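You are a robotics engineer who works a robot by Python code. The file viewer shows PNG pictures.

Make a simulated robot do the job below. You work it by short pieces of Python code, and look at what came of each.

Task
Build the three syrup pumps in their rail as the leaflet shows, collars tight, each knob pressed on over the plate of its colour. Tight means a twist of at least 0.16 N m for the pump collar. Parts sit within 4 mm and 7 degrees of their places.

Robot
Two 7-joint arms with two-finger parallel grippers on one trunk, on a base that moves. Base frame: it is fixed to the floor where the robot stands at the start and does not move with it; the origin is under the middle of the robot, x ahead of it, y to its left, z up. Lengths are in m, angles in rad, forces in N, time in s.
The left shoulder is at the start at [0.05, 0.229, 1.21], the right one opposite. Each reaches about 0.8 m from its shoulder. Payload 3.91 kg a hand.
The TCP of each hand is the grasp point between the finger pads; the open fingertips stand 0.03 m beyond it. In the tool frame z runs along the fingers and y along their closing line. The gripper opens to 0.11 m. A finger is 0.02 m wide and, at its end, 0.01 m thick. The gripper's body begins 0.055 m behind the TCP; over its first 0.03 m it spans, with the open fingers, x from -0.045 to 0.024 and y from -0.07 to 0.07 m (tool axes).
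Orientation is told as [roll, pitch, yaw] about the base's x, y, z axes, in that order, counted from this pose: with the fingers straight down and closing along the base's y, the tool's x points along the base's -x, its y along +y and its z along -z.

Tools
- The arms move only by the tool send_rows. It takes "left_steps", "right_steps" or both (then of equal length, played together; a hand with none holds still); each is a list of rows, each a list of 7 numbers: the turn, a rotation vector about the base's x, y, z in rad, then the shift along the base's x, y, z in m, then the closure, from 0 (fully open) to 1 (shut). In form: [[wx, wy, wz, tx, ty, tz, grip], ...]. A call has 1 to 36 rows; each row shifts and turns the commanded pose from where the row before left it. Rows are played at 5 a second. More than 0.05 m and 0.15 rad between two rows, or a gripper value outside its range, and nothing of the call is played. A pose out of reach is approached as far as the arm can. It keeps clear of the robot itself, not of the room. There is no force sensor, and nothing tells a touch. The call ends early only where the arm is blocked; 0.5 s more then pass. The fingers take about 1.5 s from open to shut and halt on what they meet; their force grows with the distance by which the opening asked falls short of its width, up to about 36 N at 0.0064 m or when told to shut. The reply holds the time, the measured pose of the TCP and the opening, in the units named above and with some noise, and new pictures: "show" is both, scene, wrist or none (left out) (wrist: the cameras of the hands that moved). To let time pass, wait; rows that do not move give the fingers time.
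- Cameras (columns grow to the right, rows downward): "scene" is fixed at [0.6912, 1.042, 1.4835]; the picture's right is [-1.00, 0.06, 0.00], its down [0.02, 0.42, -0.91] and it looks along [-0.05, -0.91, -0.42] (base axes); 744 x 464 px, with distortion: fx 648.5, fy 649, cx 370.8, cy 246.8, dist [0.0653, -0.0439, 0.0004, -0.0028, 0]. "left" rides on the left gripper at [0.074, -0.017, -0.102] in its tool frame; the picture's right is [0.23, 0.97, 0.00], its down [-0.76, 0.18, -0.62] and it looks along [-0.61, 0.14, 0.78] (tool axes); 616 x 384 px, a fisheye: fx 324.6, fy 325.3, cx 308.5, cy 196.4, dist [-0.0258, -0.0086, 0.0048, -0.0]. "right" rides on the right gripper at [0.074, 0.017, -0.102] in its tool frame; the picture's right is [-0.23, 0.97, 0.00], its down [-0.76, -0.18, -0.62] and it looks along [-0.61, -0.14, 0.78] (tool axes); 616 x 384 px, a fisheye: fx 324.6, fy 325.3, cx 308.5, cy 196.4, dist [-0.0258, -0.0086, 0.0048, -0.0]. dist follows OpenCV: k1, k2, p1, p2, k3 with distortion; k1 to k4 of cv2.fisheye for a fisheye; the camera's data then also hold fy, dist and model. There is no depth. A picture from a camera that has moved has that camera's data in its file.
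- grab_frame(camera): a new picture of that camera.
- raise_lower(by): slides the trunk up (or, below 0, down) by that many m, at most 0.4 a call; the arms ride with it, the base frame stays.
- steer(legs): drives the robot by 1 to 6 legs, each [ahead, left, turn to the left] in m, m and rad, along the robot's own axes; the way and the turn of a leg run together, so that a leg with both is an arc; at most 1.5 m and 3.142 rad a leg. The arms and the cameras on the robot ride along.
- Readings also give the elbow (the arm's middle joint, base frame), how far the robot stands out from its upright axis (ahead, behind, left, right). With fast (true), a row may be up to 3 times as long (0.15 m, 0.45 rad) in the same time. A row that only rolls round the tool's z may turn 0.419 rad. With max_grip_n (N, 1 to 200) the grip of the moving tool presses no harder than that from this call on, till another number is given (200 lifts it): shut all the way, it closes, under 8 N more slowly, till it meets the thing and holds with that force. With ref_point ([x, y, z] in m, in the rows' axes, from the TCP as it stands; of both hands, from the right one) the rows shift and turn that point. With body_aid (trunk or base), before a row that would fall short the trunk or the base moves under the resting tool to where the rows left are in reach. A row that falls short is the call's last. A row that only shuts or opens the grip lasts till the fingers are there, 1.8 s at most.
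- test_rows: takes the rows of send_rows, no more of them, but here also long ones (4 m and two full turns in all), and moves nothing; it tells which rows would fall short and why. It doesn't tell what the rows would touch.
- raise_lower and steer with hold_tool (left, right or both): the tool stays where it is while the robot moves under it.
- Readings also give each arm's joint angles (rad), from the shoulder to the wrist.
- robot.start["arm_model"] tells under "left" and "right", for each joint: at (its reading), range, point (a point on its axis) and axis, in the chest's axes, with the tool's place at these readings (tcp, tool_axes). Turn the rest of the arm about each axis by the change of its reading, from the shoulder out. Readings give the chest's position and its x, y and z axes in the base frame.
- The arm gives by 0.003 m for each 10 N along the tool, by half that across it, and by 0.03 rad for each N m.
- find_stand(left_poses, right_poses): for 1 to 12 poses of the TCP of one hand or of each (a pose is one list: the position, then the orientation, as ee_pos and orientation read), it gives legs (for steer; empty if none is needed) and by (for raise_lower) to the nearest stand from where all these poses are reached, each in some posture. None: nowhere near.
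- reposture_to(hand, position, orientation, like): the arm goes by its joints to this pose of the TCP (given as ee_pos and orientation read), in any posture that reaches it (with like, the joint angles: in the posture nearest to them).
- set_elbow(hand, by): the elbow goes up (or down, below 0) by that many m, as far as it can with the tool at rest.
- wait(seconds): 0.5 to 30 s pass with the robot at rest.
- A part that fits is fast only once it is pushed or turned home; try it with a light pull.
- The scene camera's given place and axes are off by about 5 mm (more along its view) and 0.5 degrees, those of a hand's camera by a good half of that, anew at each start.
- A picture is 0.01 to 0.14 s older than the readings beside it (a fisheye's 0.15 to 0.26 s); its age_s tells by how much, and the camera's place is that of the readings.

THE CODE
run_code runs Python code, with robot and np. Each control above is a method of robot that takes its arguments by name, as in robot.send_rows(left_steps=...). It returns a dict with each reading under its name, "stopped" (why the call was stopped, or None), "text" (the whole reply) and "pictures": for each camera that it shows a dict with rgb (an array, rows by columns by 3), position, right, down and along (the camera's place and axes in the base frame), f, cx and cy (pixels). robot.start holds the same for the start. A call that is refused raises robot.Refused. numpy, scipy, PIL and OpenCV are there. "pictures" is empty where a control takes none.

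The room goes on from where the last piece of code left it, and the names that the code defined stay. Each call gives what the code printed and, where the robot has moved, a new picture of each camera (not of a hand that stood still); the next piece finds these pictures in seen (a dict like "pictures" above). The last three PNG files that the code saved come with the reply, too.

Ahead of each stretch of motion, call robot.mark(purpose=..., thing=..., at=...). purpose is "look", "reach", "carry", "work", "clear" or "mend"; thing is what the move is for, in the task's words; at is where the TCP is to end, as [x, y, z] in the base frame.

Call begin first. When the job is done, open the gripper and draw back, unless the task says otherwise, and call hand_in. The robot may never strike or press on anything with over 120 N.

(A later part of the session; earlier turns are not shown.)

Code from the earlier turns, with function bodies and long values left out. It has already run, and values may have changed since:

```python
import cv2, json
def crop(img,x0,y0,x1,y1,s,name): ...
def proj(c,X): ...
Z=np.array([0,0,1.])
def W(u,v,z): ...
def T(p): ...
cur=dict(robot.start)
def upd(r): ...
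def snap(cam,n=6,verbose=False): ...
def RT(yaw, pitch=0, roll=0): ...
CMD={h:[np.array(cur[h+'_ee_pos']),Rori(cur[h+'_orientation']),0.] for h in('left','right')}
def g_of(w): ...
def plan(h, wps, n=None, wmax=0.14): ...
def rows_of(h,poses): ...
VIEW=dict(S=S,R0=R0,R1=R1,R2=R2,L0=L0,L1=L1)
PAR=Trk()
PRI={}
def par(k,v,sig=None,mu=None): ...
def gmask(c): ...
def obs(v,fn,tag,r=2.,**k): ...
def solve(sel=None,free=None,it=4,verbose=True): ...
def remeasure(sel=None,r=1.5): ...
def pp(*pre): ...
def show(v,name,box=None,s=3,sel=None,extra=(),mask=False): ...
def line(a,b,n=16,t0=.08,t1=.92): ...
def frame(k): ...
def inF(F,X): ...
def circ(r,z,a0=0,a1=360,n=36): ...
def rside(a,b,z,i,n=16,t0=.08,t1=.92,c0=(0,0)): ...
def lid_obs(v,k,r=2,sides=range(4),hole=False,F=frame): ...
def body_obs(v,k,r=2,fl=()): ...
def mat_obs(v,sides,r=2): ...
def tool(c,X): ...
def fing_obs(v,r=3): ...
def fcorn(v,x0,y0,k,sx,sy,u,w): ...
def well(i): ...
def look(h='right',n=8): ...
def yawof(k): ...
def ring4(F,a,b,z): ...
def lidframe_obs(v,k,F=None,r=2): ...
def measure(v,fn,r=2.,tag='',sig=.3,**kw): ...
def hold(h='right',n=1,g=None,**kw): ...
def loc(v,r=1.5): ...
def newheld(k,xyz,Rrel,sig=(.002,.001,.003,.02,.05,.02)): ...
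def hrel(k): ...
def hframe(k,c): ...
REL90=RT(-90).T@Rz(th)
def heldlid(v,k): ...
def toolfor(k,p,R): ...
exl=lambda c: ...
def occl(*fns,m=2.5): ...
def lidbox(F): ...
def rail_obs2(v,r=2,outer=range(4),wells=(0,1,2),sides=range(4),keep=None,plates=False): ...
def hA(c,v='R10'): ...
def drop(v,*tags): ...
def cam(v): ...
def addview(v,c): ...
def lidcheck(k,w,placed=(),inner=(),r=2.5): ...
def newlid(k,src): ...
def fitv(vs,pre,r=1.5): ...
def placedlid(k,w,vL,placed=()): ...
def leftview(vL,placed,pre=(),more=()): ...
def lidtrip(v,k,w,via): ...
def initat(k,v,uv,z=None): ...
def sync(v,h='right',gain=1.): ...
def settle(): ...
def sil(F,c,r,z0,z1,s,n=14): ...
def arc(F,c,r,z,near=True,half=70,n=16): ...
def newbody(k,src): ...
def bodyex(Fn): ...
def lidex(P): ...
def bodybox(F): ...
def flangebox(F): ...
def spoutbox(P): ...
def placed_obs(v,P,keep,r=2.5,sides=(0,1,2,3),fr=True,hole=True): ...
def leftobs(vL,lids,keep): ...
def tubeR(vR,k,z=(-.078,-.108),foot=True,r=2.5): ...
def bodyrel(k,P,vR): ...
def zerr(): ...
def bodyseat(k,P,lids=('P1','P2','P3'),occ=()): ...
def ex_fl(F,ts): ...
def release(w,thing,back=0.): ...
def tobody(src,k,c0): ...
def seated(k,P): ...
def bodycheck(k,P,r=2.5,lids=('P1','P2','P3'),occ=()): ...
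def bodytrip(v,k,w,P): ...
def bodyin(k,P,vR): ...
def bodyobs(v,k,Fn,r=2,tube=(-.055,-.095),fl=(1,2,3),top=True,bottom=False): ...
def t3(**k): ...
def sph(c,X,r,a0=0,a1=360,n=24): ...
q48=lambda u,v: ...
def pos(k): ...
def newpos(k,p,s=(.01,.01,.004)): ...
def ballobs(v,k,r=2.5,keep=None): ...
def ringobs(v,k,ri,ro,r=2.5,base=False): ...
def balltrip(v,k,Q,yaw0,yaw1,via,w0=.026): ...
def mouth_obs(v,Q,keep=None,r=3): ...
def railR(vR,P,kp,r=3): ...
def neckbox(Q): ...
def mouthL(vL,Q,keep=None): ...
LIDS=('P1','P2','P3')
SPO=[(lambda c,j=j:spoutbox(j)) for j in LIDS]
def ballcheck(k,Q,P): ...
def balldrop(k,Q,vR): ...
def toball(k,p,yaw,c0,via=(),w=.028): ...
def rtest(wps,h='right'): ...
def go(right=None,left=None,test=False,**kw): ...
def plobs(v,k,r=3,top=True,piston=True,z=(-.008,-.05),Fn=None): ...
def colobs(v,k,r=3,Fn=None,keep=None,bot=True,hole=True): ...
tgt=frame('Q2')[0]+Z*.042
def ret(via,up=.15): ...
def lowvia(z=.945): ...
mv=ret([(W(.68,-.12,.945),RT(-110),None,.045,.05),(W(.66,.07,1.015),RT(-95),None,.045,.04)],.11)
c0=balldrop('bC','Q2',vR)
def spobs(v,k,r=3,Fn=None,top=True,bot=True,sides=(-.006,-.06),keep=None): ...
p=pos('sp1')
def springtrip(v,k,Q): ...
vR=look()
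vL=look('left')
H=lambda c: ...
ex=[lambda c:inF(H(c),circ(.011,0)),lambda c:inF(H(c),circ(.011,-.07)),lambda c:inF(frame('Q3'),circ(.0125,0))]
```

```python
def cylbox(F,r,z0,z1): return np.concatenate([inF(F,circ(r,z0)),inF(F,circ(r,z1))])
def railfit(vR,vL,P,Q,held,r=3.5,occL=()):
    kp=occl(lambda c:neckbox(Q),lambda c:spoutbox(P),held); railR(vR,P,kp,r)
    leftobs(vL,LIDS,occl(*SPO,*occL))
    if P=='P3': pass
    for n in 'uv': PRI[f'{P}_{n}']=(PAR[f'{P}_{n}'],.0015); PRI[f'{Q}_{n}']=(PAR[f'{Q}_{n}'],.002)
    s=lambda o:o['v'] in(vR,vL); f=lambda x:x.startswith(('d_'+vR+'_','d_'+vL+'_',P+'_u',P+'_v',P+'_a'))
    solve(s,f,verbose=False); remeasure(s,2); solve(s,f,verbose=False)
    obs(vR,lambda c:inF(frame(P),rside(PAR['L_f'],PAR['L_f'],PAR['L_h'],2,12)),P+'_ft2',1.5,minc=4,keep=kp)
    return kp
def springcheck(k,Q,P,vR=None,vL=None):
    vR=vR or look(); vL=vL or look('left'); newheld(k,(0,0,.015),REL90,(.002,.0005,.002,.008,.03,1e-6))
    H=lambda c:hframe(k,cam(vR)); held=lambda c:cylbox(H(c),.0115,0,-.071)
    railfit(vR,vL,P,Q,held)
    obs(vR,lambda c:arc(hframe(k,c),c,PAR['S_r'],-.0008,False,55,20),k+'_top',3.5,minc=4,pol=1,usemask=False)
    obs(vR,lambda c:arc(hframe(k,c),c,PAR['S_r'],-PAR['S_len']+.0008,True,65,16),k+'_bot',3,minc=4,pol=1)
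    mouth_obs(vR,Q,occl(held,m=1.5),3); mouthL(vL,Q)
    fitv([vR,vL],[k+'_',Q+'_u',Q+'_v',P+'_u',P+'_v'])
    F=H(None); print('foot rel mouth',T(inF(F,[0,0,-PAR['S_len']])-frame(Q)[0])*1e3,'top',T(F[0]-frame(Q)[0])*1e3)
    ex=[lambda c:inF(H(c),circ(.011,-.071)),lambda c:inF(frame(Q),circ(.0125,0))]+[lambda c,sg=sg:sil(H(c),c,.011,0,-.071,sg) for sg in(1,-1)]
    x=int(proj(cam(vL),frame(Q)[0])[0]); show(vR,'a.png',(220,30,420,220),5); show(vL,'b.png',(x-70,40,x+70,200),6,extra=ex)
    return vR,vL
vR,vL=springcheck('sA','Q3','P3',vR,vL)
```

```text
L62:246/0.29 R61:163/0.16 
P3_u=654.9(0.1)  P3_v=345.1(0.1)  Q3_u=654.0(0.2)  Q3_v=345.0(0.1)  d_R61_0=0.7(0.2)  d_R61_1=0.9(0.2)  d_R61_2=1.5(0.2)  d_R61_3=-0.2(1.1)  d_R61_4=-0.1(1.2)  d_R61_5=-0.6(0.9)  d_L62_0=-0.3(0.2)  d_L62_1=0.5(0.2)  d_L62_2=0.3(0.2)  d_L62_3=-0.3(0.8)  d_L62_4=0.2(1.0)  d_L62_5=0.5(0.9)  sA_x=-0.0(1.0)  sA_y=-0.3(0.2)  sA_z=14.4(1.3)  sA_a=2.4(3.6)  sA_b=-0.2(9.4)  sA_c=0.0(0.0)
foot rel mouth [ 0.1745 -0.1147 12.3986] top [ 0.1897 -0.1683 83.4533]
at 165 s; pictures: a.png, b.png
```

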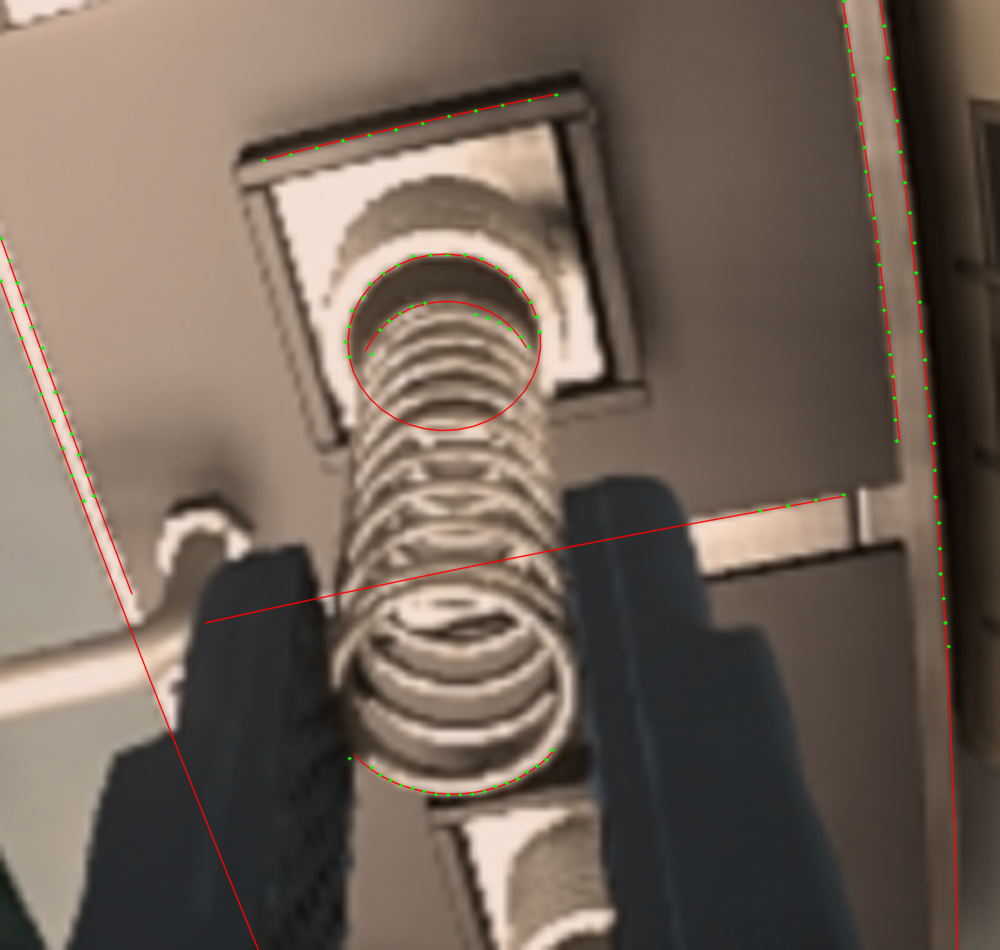

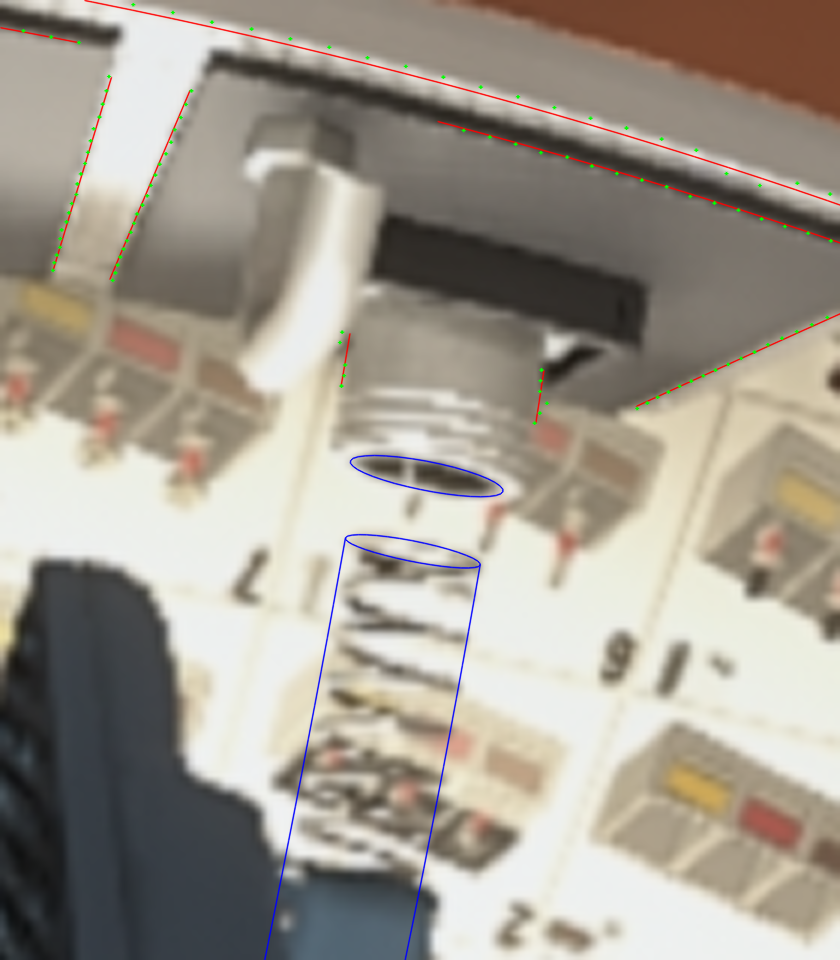

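```python
def heldshift(vR0,box=(285,120,340,195)):
    a=VIEW[vR0]['rgbf']; b=snap('right',4)['rgbf']; x0,y0,x1,y1=box
    g=lambda im:cv2.cvtColor(im.astype(np.float32),cv2.COLOR_RGB2GRAY)
    r=cv2.matchTemplate(g(b)[y0-8:y1+8,x0-8:x1+8],g(a)[y0:y1,x0:x1],cv2.TM_CCOEFF_NORMED); _,m,_,l=cv2.minMaxLoc(r)
    return (l[0]-8,l[1]-8),round(m,2)
def springin(k,Q,vR):
    sync(vR,gain=.9); R=CMD['right'][1]; t,Qr=hrel(k); foot=t+Qr@[0,0,-PAR['S_len']]
    Rt=RT(-90); at=lambda h:frame(Q)[0]+Z*h-Rt@foot
    go(right=[(at(.005),Rt,None,.004),(at(-.010),None,None,.005)])
    sh=heldshift(vR,(292,150,330,190)); print('shift in grip',sh)
    if max(map(abs,sh[0]))>2: raise Exception('spring caught')
    go(right=[(at(-.04),None,None,.012),(at(-(foot[2]-.0304-.0035)),None,None,.006)]); settle()
    c=snap('right',4); crop(c['rgb'],220,30,420,220,3,'a.png'); c=snap('left',4); x=int(proj(c,frame(Q)[0])[0]); crop(c['rgb'],x-70,30,x+70,160,4,'b.png')
springin('sA','Q3',vR)
```

```text
right at [0.6535 0.3444 1.02  ] err mm [-1.  -0.6 -1.2] rot mrad [-1. -3.  6.] w 0.022 q [1.478, 0.106, -1.358, 0.796, -1.782, 1.651, -0.127] chest z 1.2154 t 166.6
shift in grip ((0, 0), 0.69)
right at [0.6551 0.3441 0.9786] err mm [ 0.6 -1.  -1.1] rot mrad [-3. -2. -4.] w 0.022 q [1.417, 0.098, -1.382, 0.766, -1.805, 1.58, -0.136] chest z 1.2154 t 168.1
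right at [0.6548 0.3442 0.9787] err mm [ 0.3 -0.9 -1. ] rot mrad [-3. -2. -4.] w 0.022 q [1.417, 0.098, -1.382, 0.768, -1.805, 1.58, -0.136] chest z 1.2154 t 168.6
at 169 s; pictures: scene, right, a.png, b.png
```

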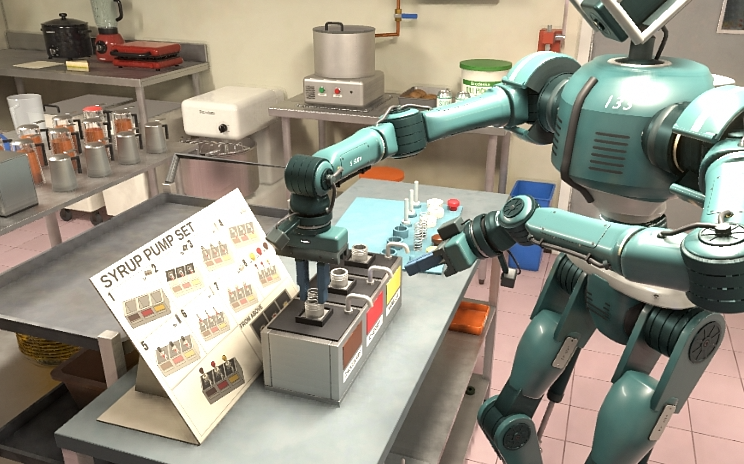

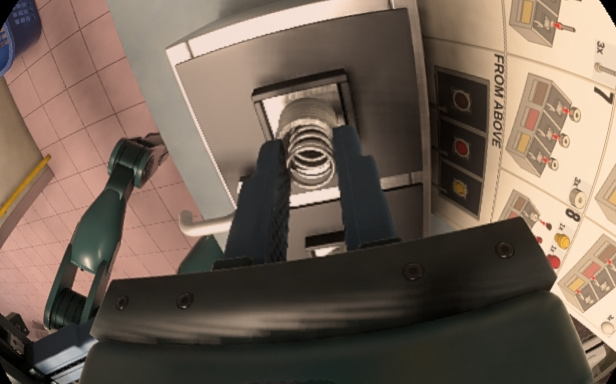

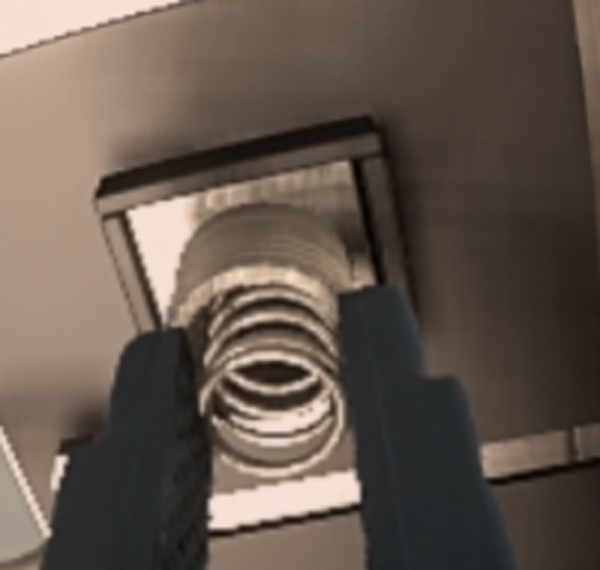

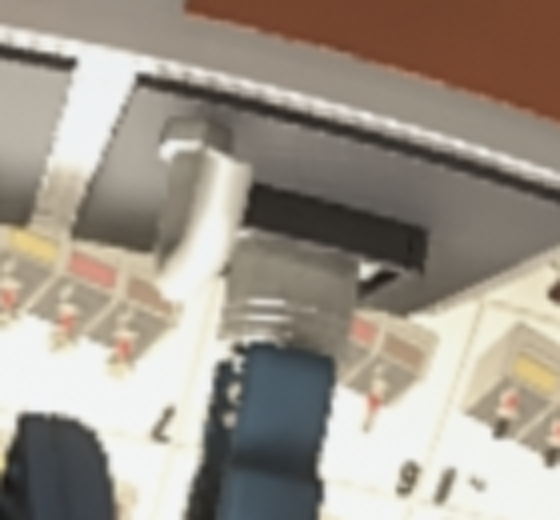

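```python
def tospring(k,c0):
    p=pos(k); robot.mark(purpose='reach',thing='spring',at=list(p+Z*.016))
    go(right=[(c0+Z*.04,None,None,.025,.02),(W(.64,-.05,1.0),None,g_of(.036),.045,.05),(p+Z*.10,RT(-84),g_of(.038),.04,.03),(p+Z*.046,None,None,.02)]); settle()
    vR=look(); k2=k+'n'; newpos(k2,T(p),(.005,.005,.0005)); spobs(vR,k2,4.5,sides=None); fitv([vR],[k2+'_'],2); show(vR,'a.png',(220,30,420,220),4); return vR,k2
def letgo(w,thing):
    c0=release(w,thing); upd(robot.wait(seconds=.5)); v=look(n=4); crop(VIEW[v]['rgb'],230,70,400,210,4,'c.png'); return c0,v
c0,vS3=letgo(.034,'first spring')
vR,k=tospring('sp2',c0)
```

```text
right at [0.6548 0.3442 0.9787] err mm [ 0.3 -0.9 -1. ] rot mrad [-3. -2. -4.] w 0.0343 q [1.417, 0.098, -1.382, 0.766, -1.805, 1.58, -0.136] chest z 1.2154 t 169.2
right at [ 0.6291 -0.2352  0.9103] err mm [ 0.1 -0.8 -0.1] rot mrad [-2. -4. -4.] w 0.0376 q [1.084, 2.042, -1.728, 2.262, -1.803, 0.976, -0.62] chest z 1.2168 t 174.2
right at [ 0.629  -0.2351  0.9104] err mm [ 0.  -0.7  0. ] rot mrad [-1. -6. -4.] w 0.0376 q [1.084, 2.042, -1.728, 2.262, -1.803, 0.976, -0.62] chest z 1.2168 t 174.7
R64:38/0.16 
d_R64_0=-0.0(0.8)  d_R64_1=0.0(0.8)  d_R64_2=-0.5(0.5)  d_R64_3=-0.1(1.2)  d_R64_4=0.1(1.1)  d_R64_5=0.0(1.2)  sp2n_u=629.9(0.8)  sp2n_v=-234.9(0.8)  sp2n_z=864.6(0.4)  sp2n_a=0.0(0.0)
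at 175 s; pictures: scene, right, c.png, a.png
```

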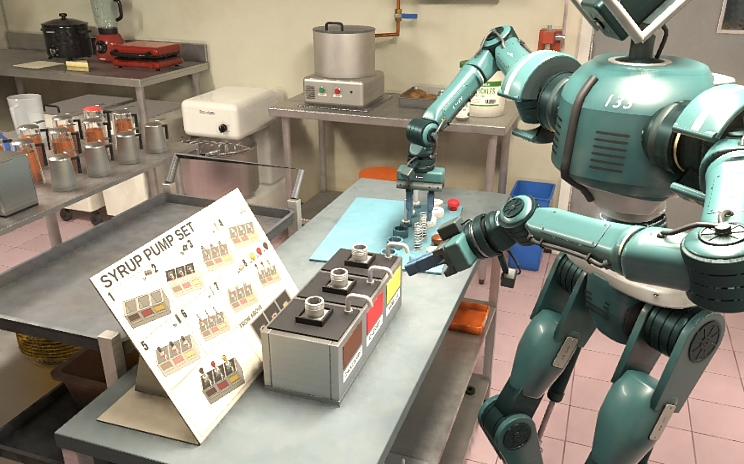

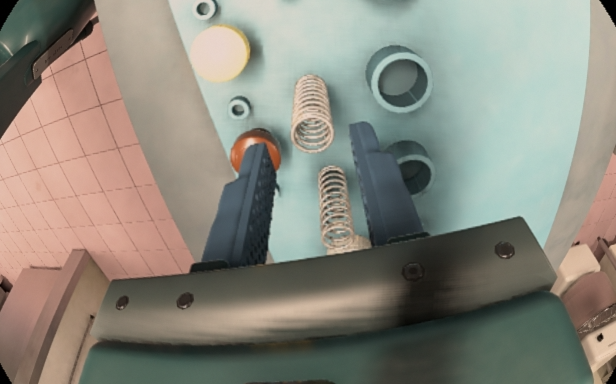

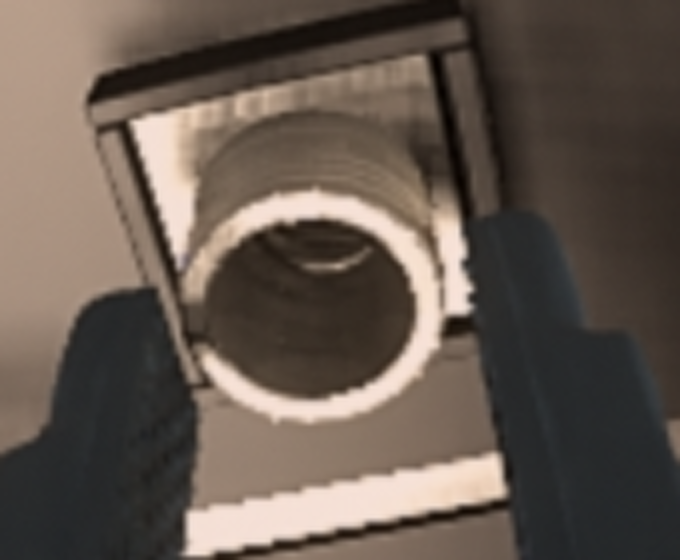

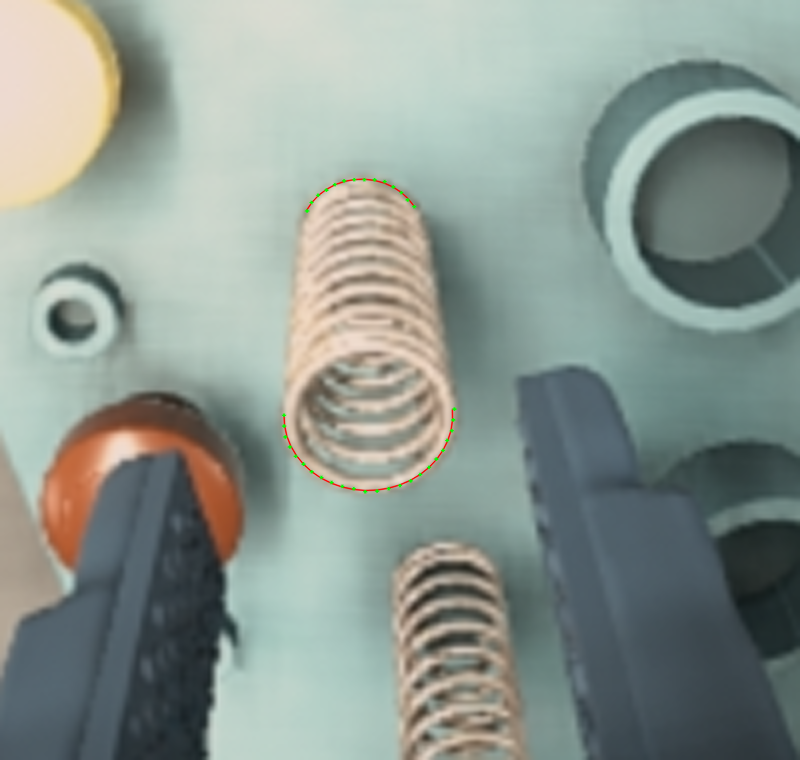

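```python
springtrip(vR,k,'Q2')
vR,vL=springcheck('sB','Q2','P2')
```

```text
right at [ 0.6305 -0.2338  0.8802] err mm [0.6 1.1 0.8] rot mrad [-3.  5. -1.] w 0.0316 q [1.056, 1.965, -1.798, 2.204, -1.866, 0.897, -0.576] chest z 1.2168 t 176.1
right at [ 0.6305 -0.2338  0.8801] err mm [0.6 1.1 0.7] rot mrad [-3.  5. -1.] w 0.0222 q [1.056, 1.965, -1.799, 2.204, -1.866, 0.897, -0.576] chest z 1.2168 t 177.0
right at [0.6542 0.2291 1.0434] err mm [-1.2 -0.   0.1] rot mrad [2. 2. 3.] w 0.0221 q [1.422, 0.539, -1.288, 1.456, -1.724, 1.758, 0.089] chest z 1.2163 t 181.1
right at [0.6541 0.2292 1.0435] err mm [-1.4  0.1  0.2] rot mrad [-0.  2.  3.] w 0.0221 q [1.422, 0.538, -1.288, 1.454, -1.723, 1.759, 0.089] chest z 1.2163 t 181.6
L66:247/0.31 R65:162/0.16 
P2_u=655.2(0.1)  P2_v=228.9(0.1)  Q2_u=655.7(0.2)  Q2_v=229.3(0.1)  d_R65_0=0.3(0.2)  d_R65_1=0.2(0.2)  d_R65_2=1.9(0.2)  d_R65_3=-0.9(1.1)  d_R65_4=0.1(1.2)  d_R65_5=-0.1(1.0)  d_L66_0=-0.4(0.2)  d_L66_1=0.5(0.2)  d_L66_2=0.3(0.2)  d_L66_3=-0.1(0.8)  d_L66_4=0.0(1.0)  d_L66_5=0.1(0.9)  sB_x=0.2(1.0)  sB_y=-0.3(0.2)  sB_z=14.2(1.3)  sB_a=-3.9(3.6)  sB_b=7.6(9.4)  sB_c=0.0(0.0)
foot rel mouth [-0.8273  0.8193 14.3212] top [-0.9976  0.2714 85.3737]
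at 182 s; pictures: scene, right, a.png, b.png
```

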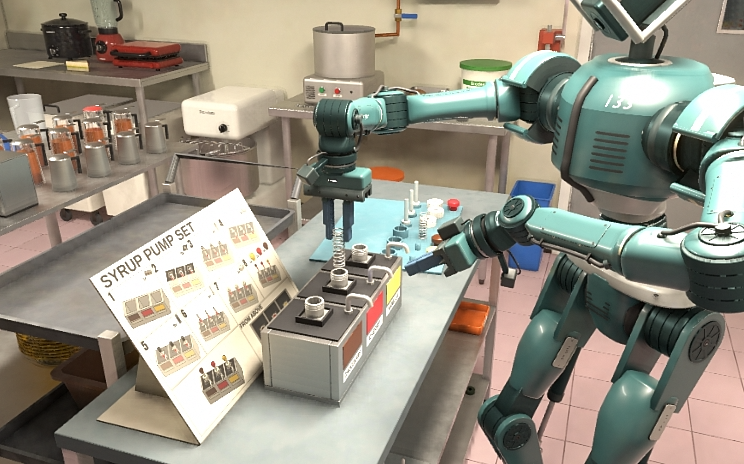

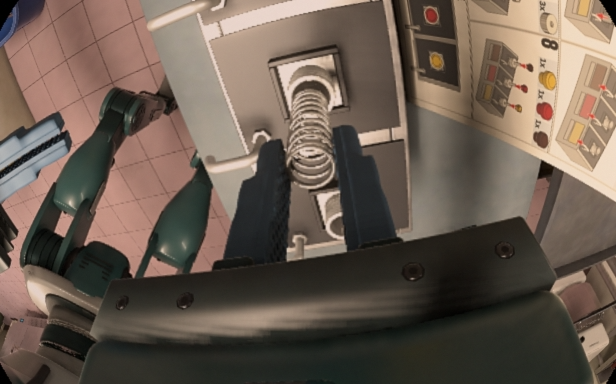

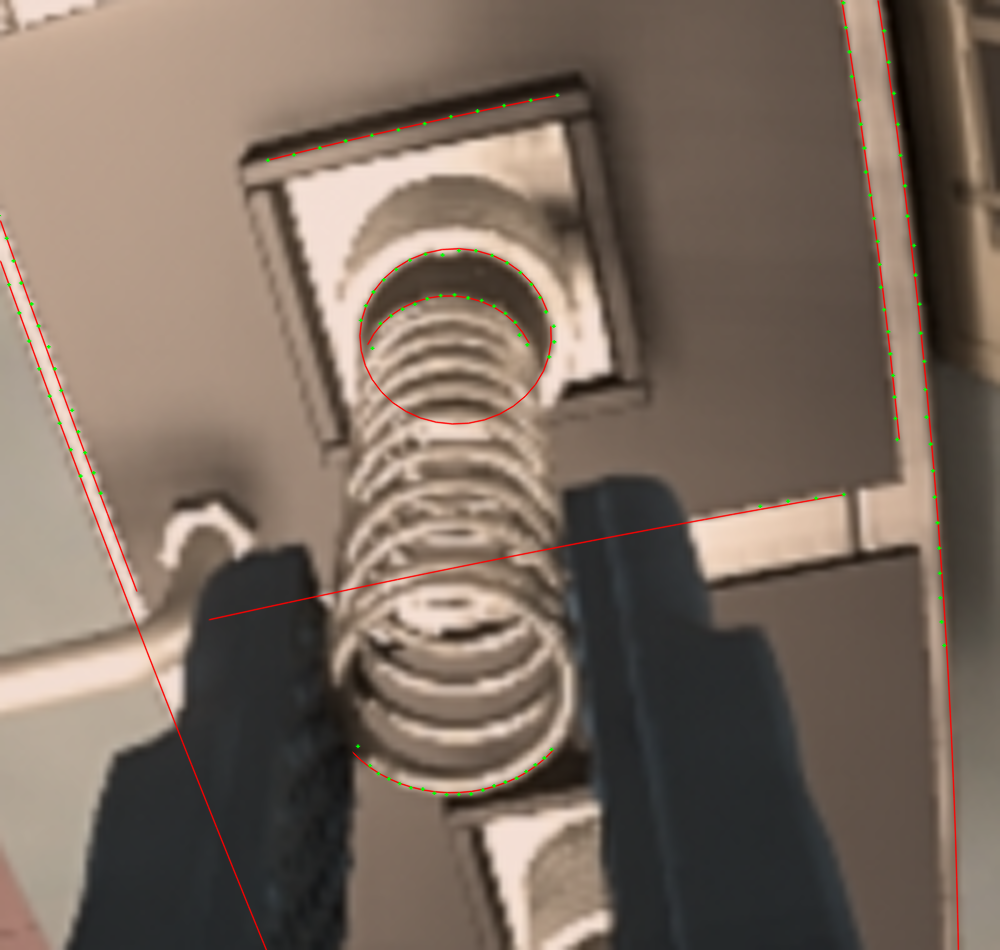

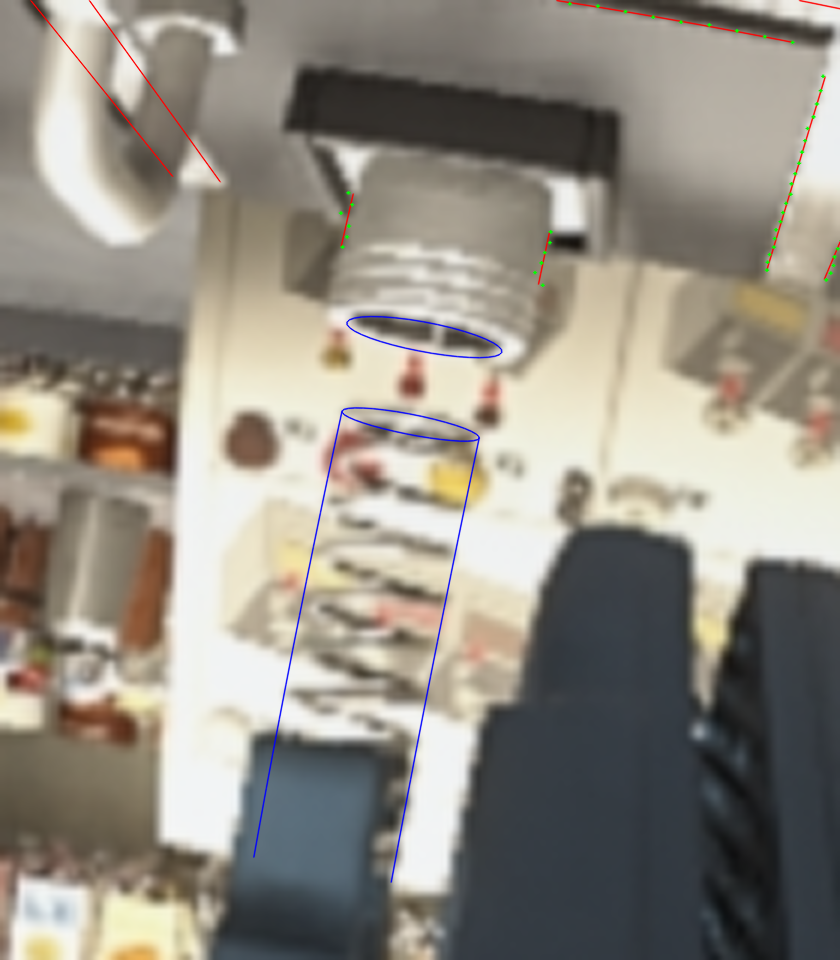

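```python
springin('sB','Q2',vR)
```

```text
right at [0.6565 0.2285 1.0185] err mm [ 0.8 -0.1 -3.1] rot mrad [-0.  2.  3.] w 0.0221 q [1.384, 0.543, -1.306, 1.456, -1.751, 1.716, 0.082] chest z 1.2163 t 183.4
shift in grip ((0, 0), 0.61)
right at [0.6563 0.2283 0.9774] err mm [ 0.5 -0.3 -2.8] rot mrad [-0.  2.  3.] w 0.0221 q [1.318, 0.546, -1.337, 1.447, -1.796, 1.642, 0.072] chest z 1.2163 t 184.9
right at [0.6562 0.2283 0.9774] err mm [ 0.4 -0.3 -2.8] rot mrad [-0.  2.  3.] w 0.0221 q [1.318, 0.546, -1.337, 1.447, -1.796, 1.642, 0.072] chest z 1.2163 t 185.4
at 185 s; pictures: scene, right, a.png, b.png
```

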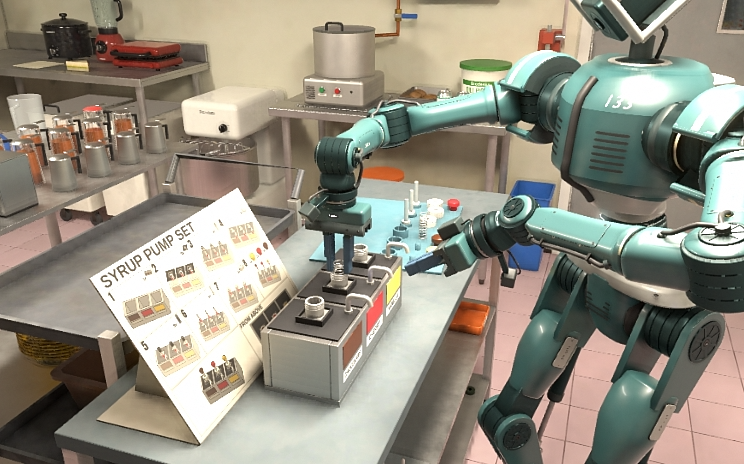

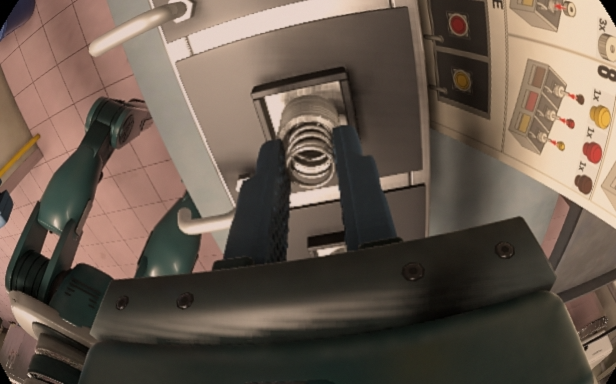

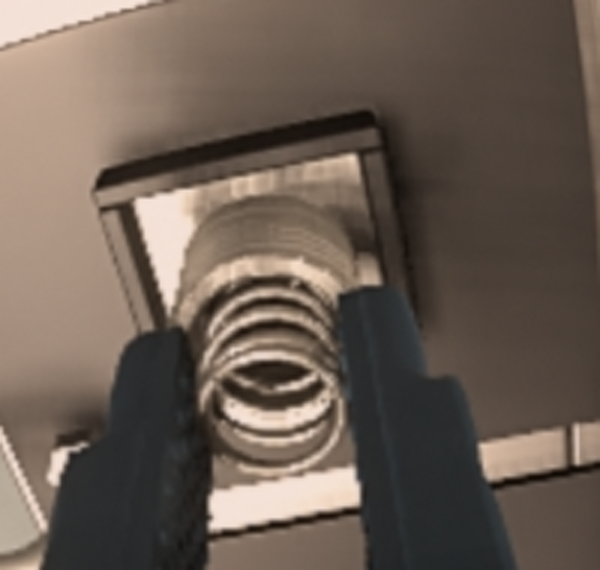

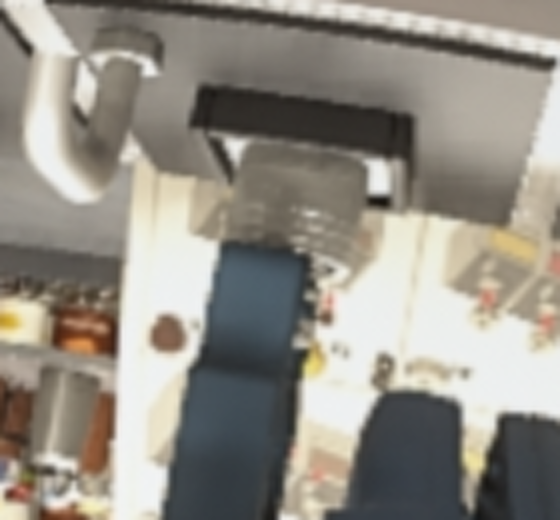

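```python
c0,vS2=letgo(.034,'second spring')
vR,k=tospring('sp3',c0)
```

```text
right at [0.6563 0.2283 0.9775] err mm [ 0.5 -0.3 -2.7] rot mrad [ 1. -0. -4.] w 0.0341 q [1.318, 0.546, -1.337, 1.447, -1.798, 1.642, 0.079] chest z 1.2163 t 186.0
right at [ 0.6377 -0.3102  0.9086] err mm [ 0.4  0.2 -3. ] rot mrad [ 1. -1.  4.] w 0.037 q [1.082, 2.187, -1.792, 2.126, -1.66, 0.894, -0.963] chest z 1.2151 t 190.6
right at [ 0.6375 -0.3101  0.9088] err mm [ 0.2  0.2 -2.8] rot mrad [-1. -2.  1.] w 0.037 q [1.082, 2.189, -1.792, 2.128, -1.66, 0.894, -0.962] chest z 1.2151 t 191.1
R68:38/0.17 
d_R68_0=-0.0(0.8)  d_R68_1=0.0(0.8)  d_R68_2=0.6(0.5)  d_R68_3=0.1(1.2)  d_R68_4=-0.5(1.1)  d_R68_5=0.0(1.2)  sp3n_u=638.6(0.8)  sp3n_v=-310.3(0.8)  sp3n_z=865.3(0.4)  sp3n_a=-0.0(0.0)
at 191 s; pictures: scene, right, c.png, a.png
```

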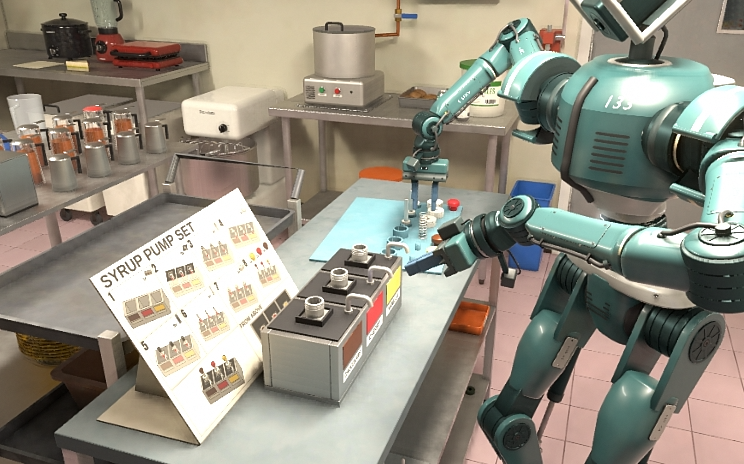

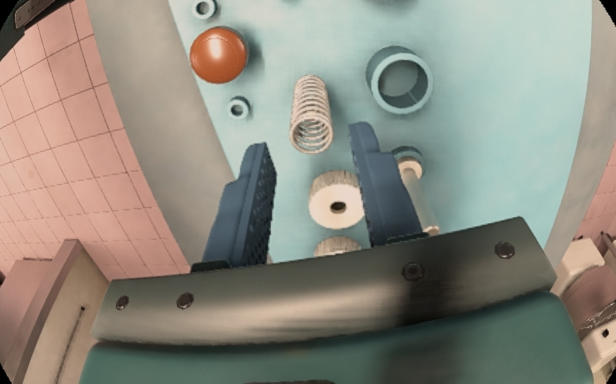

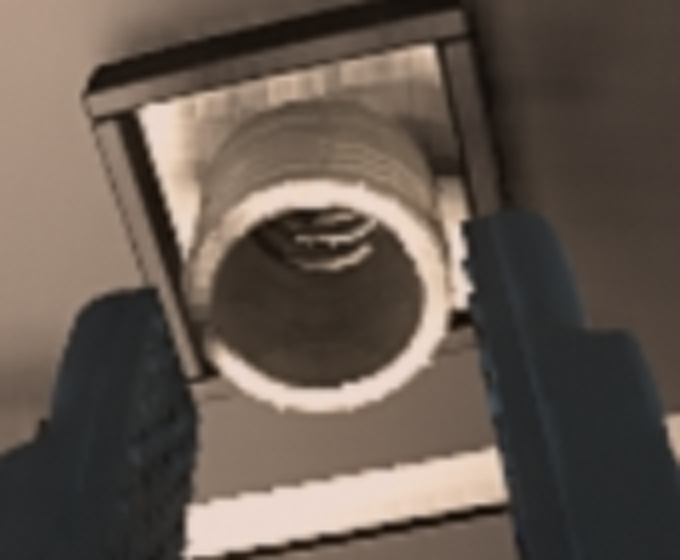

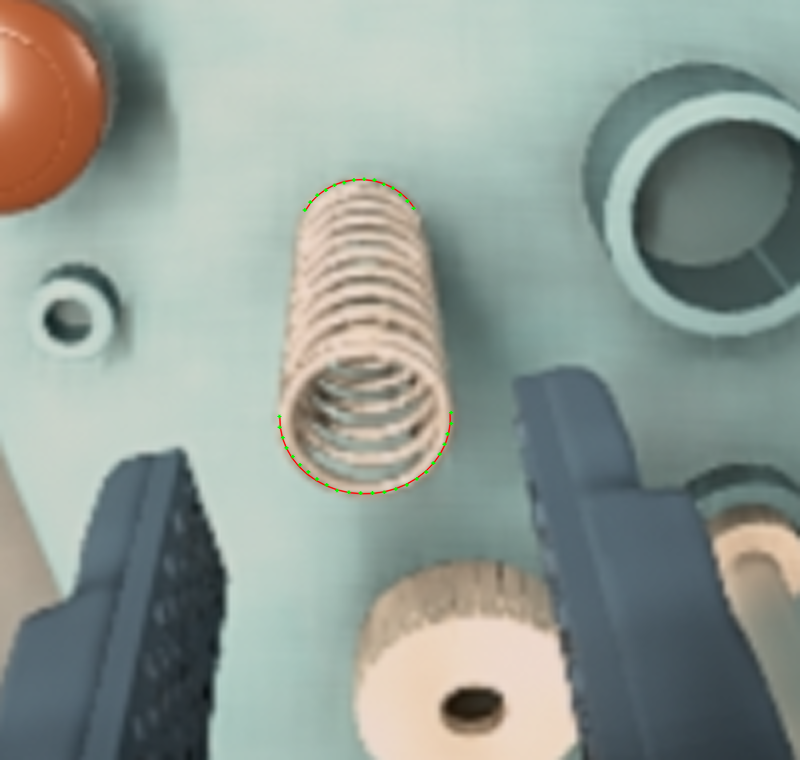

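```python
def normal(wps):
    ext=list(wps)+[(frame('Q3')[0]+Z*.1,None,None,.045)]
    p=plan('right',ext); rows=rows_of('right',p)
    if len(rows)>36:
        p=p[1::2]+[p[-1]]; rows=rows_of('right',p)
    return 'every row is in reach' in robot.test_rows(right_steps=rows)['text']
def carry(head,vias,tail):
    for i,via in enumerate(vias):
        mv=head+via+tail
        if normal(mv): print('path',i); go(right=mv); settle(); return
    raise Exception('no path keeps the posture')
sync(vR,gain=.8); p=pos(k)
go(right=[(p+Z*.032,RT(-84),None,.01,.004),(p+Z*.0148,None,g_of(.031),.007)])
hold(g=1.,max_grip_n=10); assert .018<cur['right_width']<.024
tgt=frame('Q1')[0]+Z*(.015+.070+.012); c0=CMD['right'][0].copy()
robot.mark(purpose='carry',thing='third spring',at=list(tgt-Z*.06))
carry([(c0+Z*.015,None,None,.012)],[[(c0+W(.005,.01,h),None,None,.035,.03),(W(u,-.12,z),None,None,.045,.05),(W(.655,.03,1.06),RT(-90),None,.045,.04)] for h,u,z in((.08,.65,.99),(.05,.65,.95),(.05,.70,.94))],[(tgt+Z*.025,None,None,.045,.015),(tgt+Z*.008,None,None,.012),(tgt,None,None,.005)])
par('P1_u',.6575,.002)
vR,vL=springcheck('sC','Q1','P1')
```

```text
right at [ 0.6379 -0.3105  0.8804] err mm [-0.7 -0.3  0.3] rot mrad [ 2.  1. -5.] w 0.0309 q [1.075, 2.115, -1.873, 2.079, -1.709, 0.81, -0.915] chest z 1.2151 t 192.4
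right at [ 0.6379 -0.3105  0.8803] err mm [-0.7 -0.3  0.2] rot mrad [ 2.  1. -5.] w 0.0224 q [1.075, 2.115, -1.873, 2.079, -1.709, 0.81, -0.915] chest z 1.2151 t 193.3
path 0
right at [0.6586 0.1113 1.0429] err mm [ 0.4 -1.9 -0.5] rot mrad [-2.  2. -5.] w 0.0221 q [1.3, 0.901, -1.183, 1.855, -1.682, 1.784, 0.122] chest z 1.2206 t 197.1
right at [0.6586 0.1114 1.0429] err mm [ 0.4 -1.9 -0.5] rot mrad [-2.  2. -5.] w 0.0221 q [1.3, 0.901, -1.183, 1.855, -1.682, 1.784, 0.122] chest z 1.2206 t 197.6
L70:244/0.23 R69:156/0.17 
P1_u=657.9(0.1)  P1_v=112.7(0.2)  Q1_u=658.5(0.2)  Q1_v=112.7(0.2)  d_R69_0=0.6(0.2)  d_R69_1=1.8(0.2)  d_R69_2=2.1(0.2)  d_R69_3=0.1(1.1)  d_R69_4=-0.1(1.2)  d_R69_5=0.1(1.0)  d_L70_0=-0.3(0.2)  d_L70_1=0.5(0.2)  d_L70_2=0.3(0.2)  d_L70_3=-0.5(0.7)  d_L70_4=0.4(1.0)  d_L70_5=0.3(0.8)  sC_x=0.5(1.1)  sC_y=-0.4(0.2)  sC_z=14.5(1.3)  sC_a=-0.2(3.6)  sC_b=-0.3(9.4)  sC_c=-0.0(0.0)
foot rel mouth [-0.7675  1.1948 13.2477] top [-0.5709  1.3669 84.3019]
at 198 s; pictures: scene, right, a.png, b.png
```

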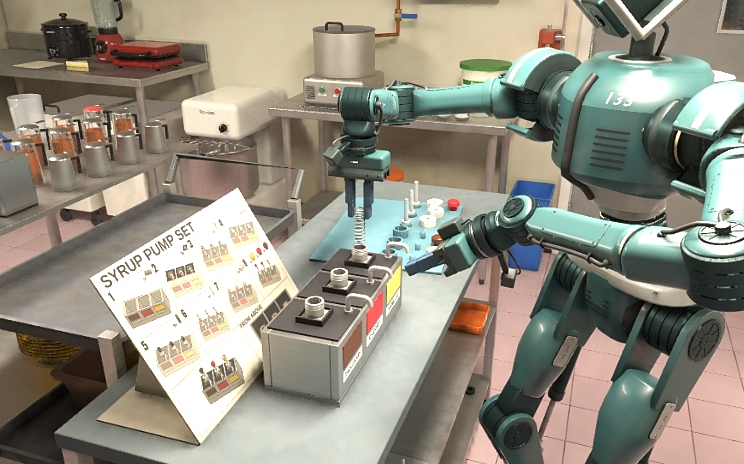

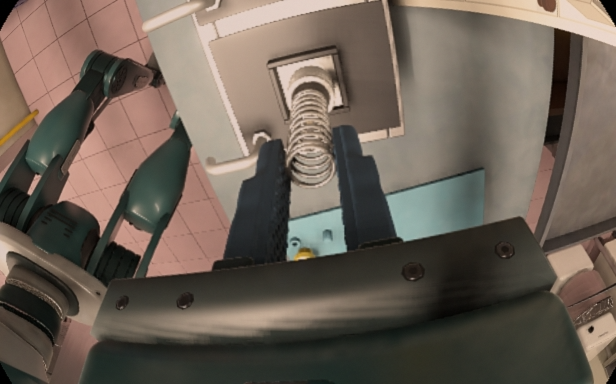

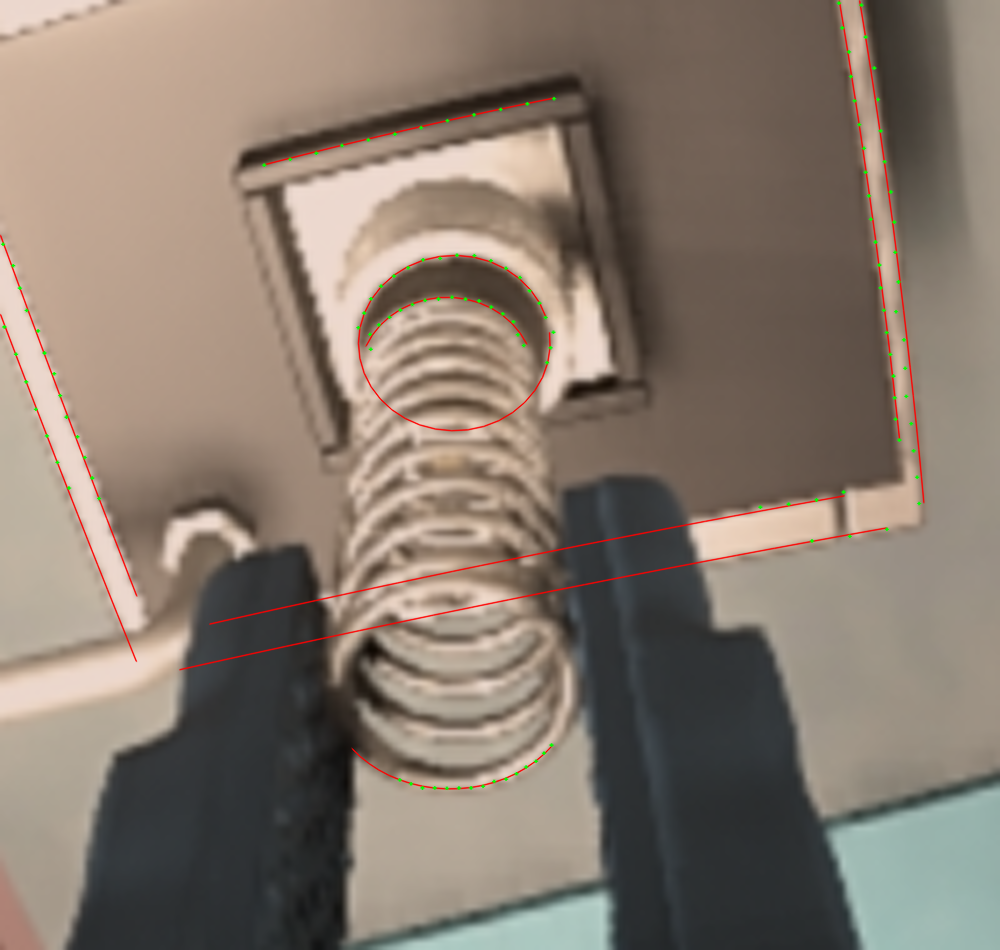

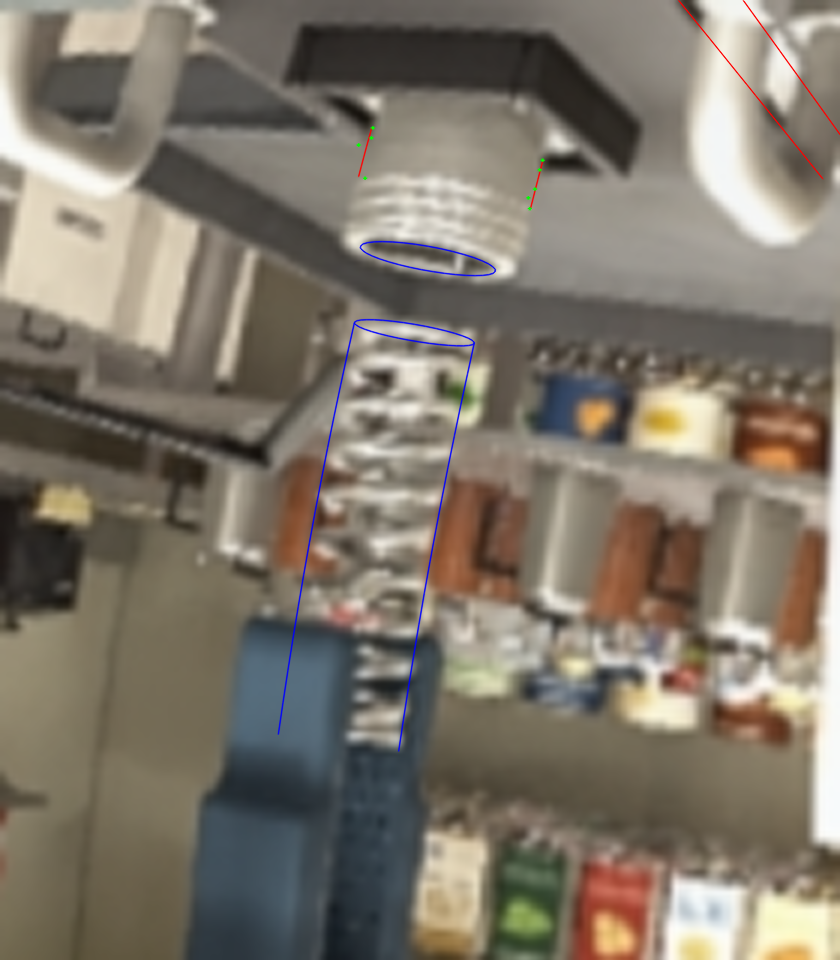

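```python
springin('sC','Q1',vR)
```

```text
right at [0.6585 0.1106 1.0206] err mm [-0.4 -1.6 -1.4] rot mrad [-4.  2. -5.] w 0.0221 q [1.255, 0.908, -1.204, 1.855, -1.723, 1.737, 0.112] chest z 1.2206 t 199.2
shift in grip ((0, 0), 0.86)
right at [0.6581 0.1113 0.9787] err mm [-0.8 -0.9 -1.6] rot mrad [-3. -0.  1.] w 0.0221 q [1.183, 0.904, -1.225, 1.848, -1.791, 1.67, 0.096] chest z 1.2155 t 200.7
right at [0.6582 0.1111 0.9789] err mm [-0.7 -1.1 -1.4] rot mrad [-3. -0.  1.] w 0.0221 q [1.183, 0.904, -1.225, 1.848, -1.791, 1.67, 0.096] chest z 1.2155 t 201.2
at 201 s; pictures: scene, right, a.png, b.png
```

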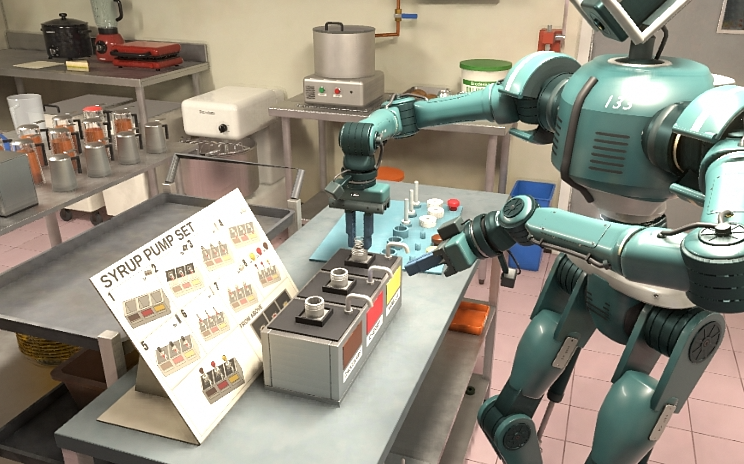

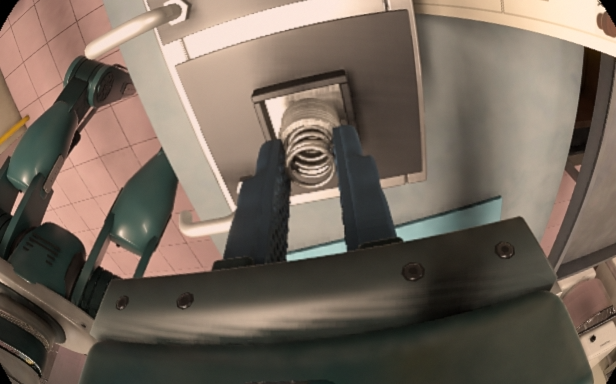

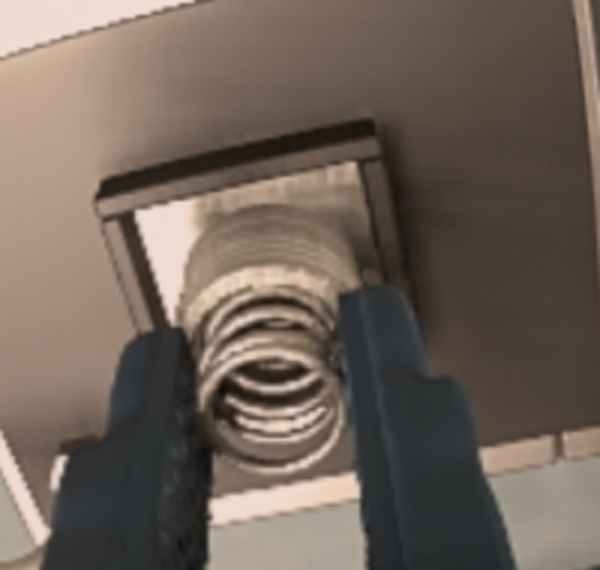

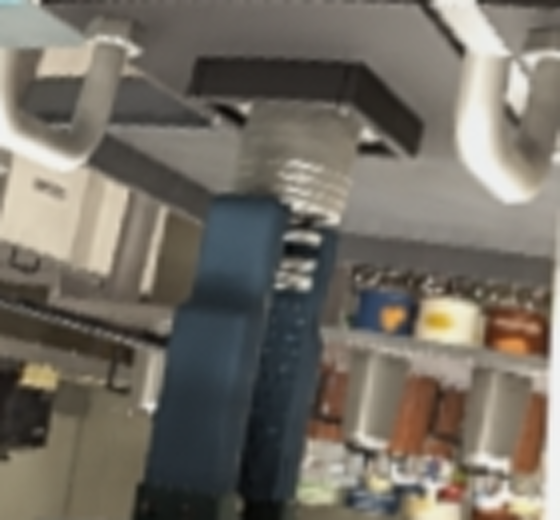

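```python
def toplunger(k,c0,up=.04):
    p=pos(k); robot.mark(purpose='reach',thing='plunger',at=list(p+Z*.006))
    go(right=[(c0+Z*up,None,None,.025,.02),(W(.67,-.08,max(1.0,c0[2]+up-.03)),None,g_of(.03),.045,.05),(p+Z*.10,RT(-86),None,.045,.03),(p+Z*.044,None,None,.02)]); settle()
    vR=look(); k2=k+'n'; newpos(k2,T(p),(.005,.005,.0005))
    plobs(vR,k2,6,top=False,z=(-.012,-.04)); fitv([vR],[k2+'_'],2.5); plobs(vR,k2,2,top=True,z=(-.006,-.04)); fitv([vR],[k2+'_'])
    show(vR,'a.png',(220,30,420,220),4); return vR,k2
c0,vS1=letgo(.034,'third spring')
vR,k=toplunger('pl1',c0)
```

```text
right at [0.6583 0.1112 0.979 ] err mm [-0.6 -1.1 -1.3] rot mrad [-1. -0.  1.] w 0.0342 q [1.185, 0.904, -1.225, 1.848, -1.791, 1.67, 0.096] chest z 1.2155 t 201.8
right at [ 0.7056 -0.3808  0.9162] err mm [ 0.2 -1.5 -3. ] rot mrad [ 0. -6. -4.] w 0.0306 q [1.103, 2.131, -1.751, 1.77, -1.415, 0.956, -1.292] chest z 1.2116 t 205.9
right at [ 0.7056 -0.3803  0.9166] err mm [ 0.1 -1.1 -2.6] rot mrad [ 0. -6. -3.] w 0.0306 q [1.103, 2.131, -1.751, 1.772, -1.415, 0.956, -1.29] chest z 1.2115 t 206.4
R72:48/0.19 
d_R72_0=-0.0(0.8)  d_R72_1=-0.0(0.8)  d_R72_2=-0.2(0.7)  d_R72_3=-0.1(1.2)  d_R72_4=-0.2(1.1)  d_R72_5=0.0(1.2)  pl1n_u=706.2(0.8)  pl1n_v=-378.9(0.8)  pl1n_z=875.2(0.5)  pl1n_a=-0.0(0.0)
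R72:57/0.22 
d_R72_0=-0.0(0.8)  d_R72_1=-0.0(0.8)  d_R72_2=-1.1(0.6)  d_R72_3=-0.4(1.1)  d_R72_4=-0.1(1.1)  d_R72_5=0.0(1.2)  pl1n_u=706.2(0.8)  pl1n_v=-378.6(0.8)  pl1n_z=875.6(0.4)  pl1n_a=0.0(0.0)
at 206 s; pictures: scene, right, c.png, a.png
```

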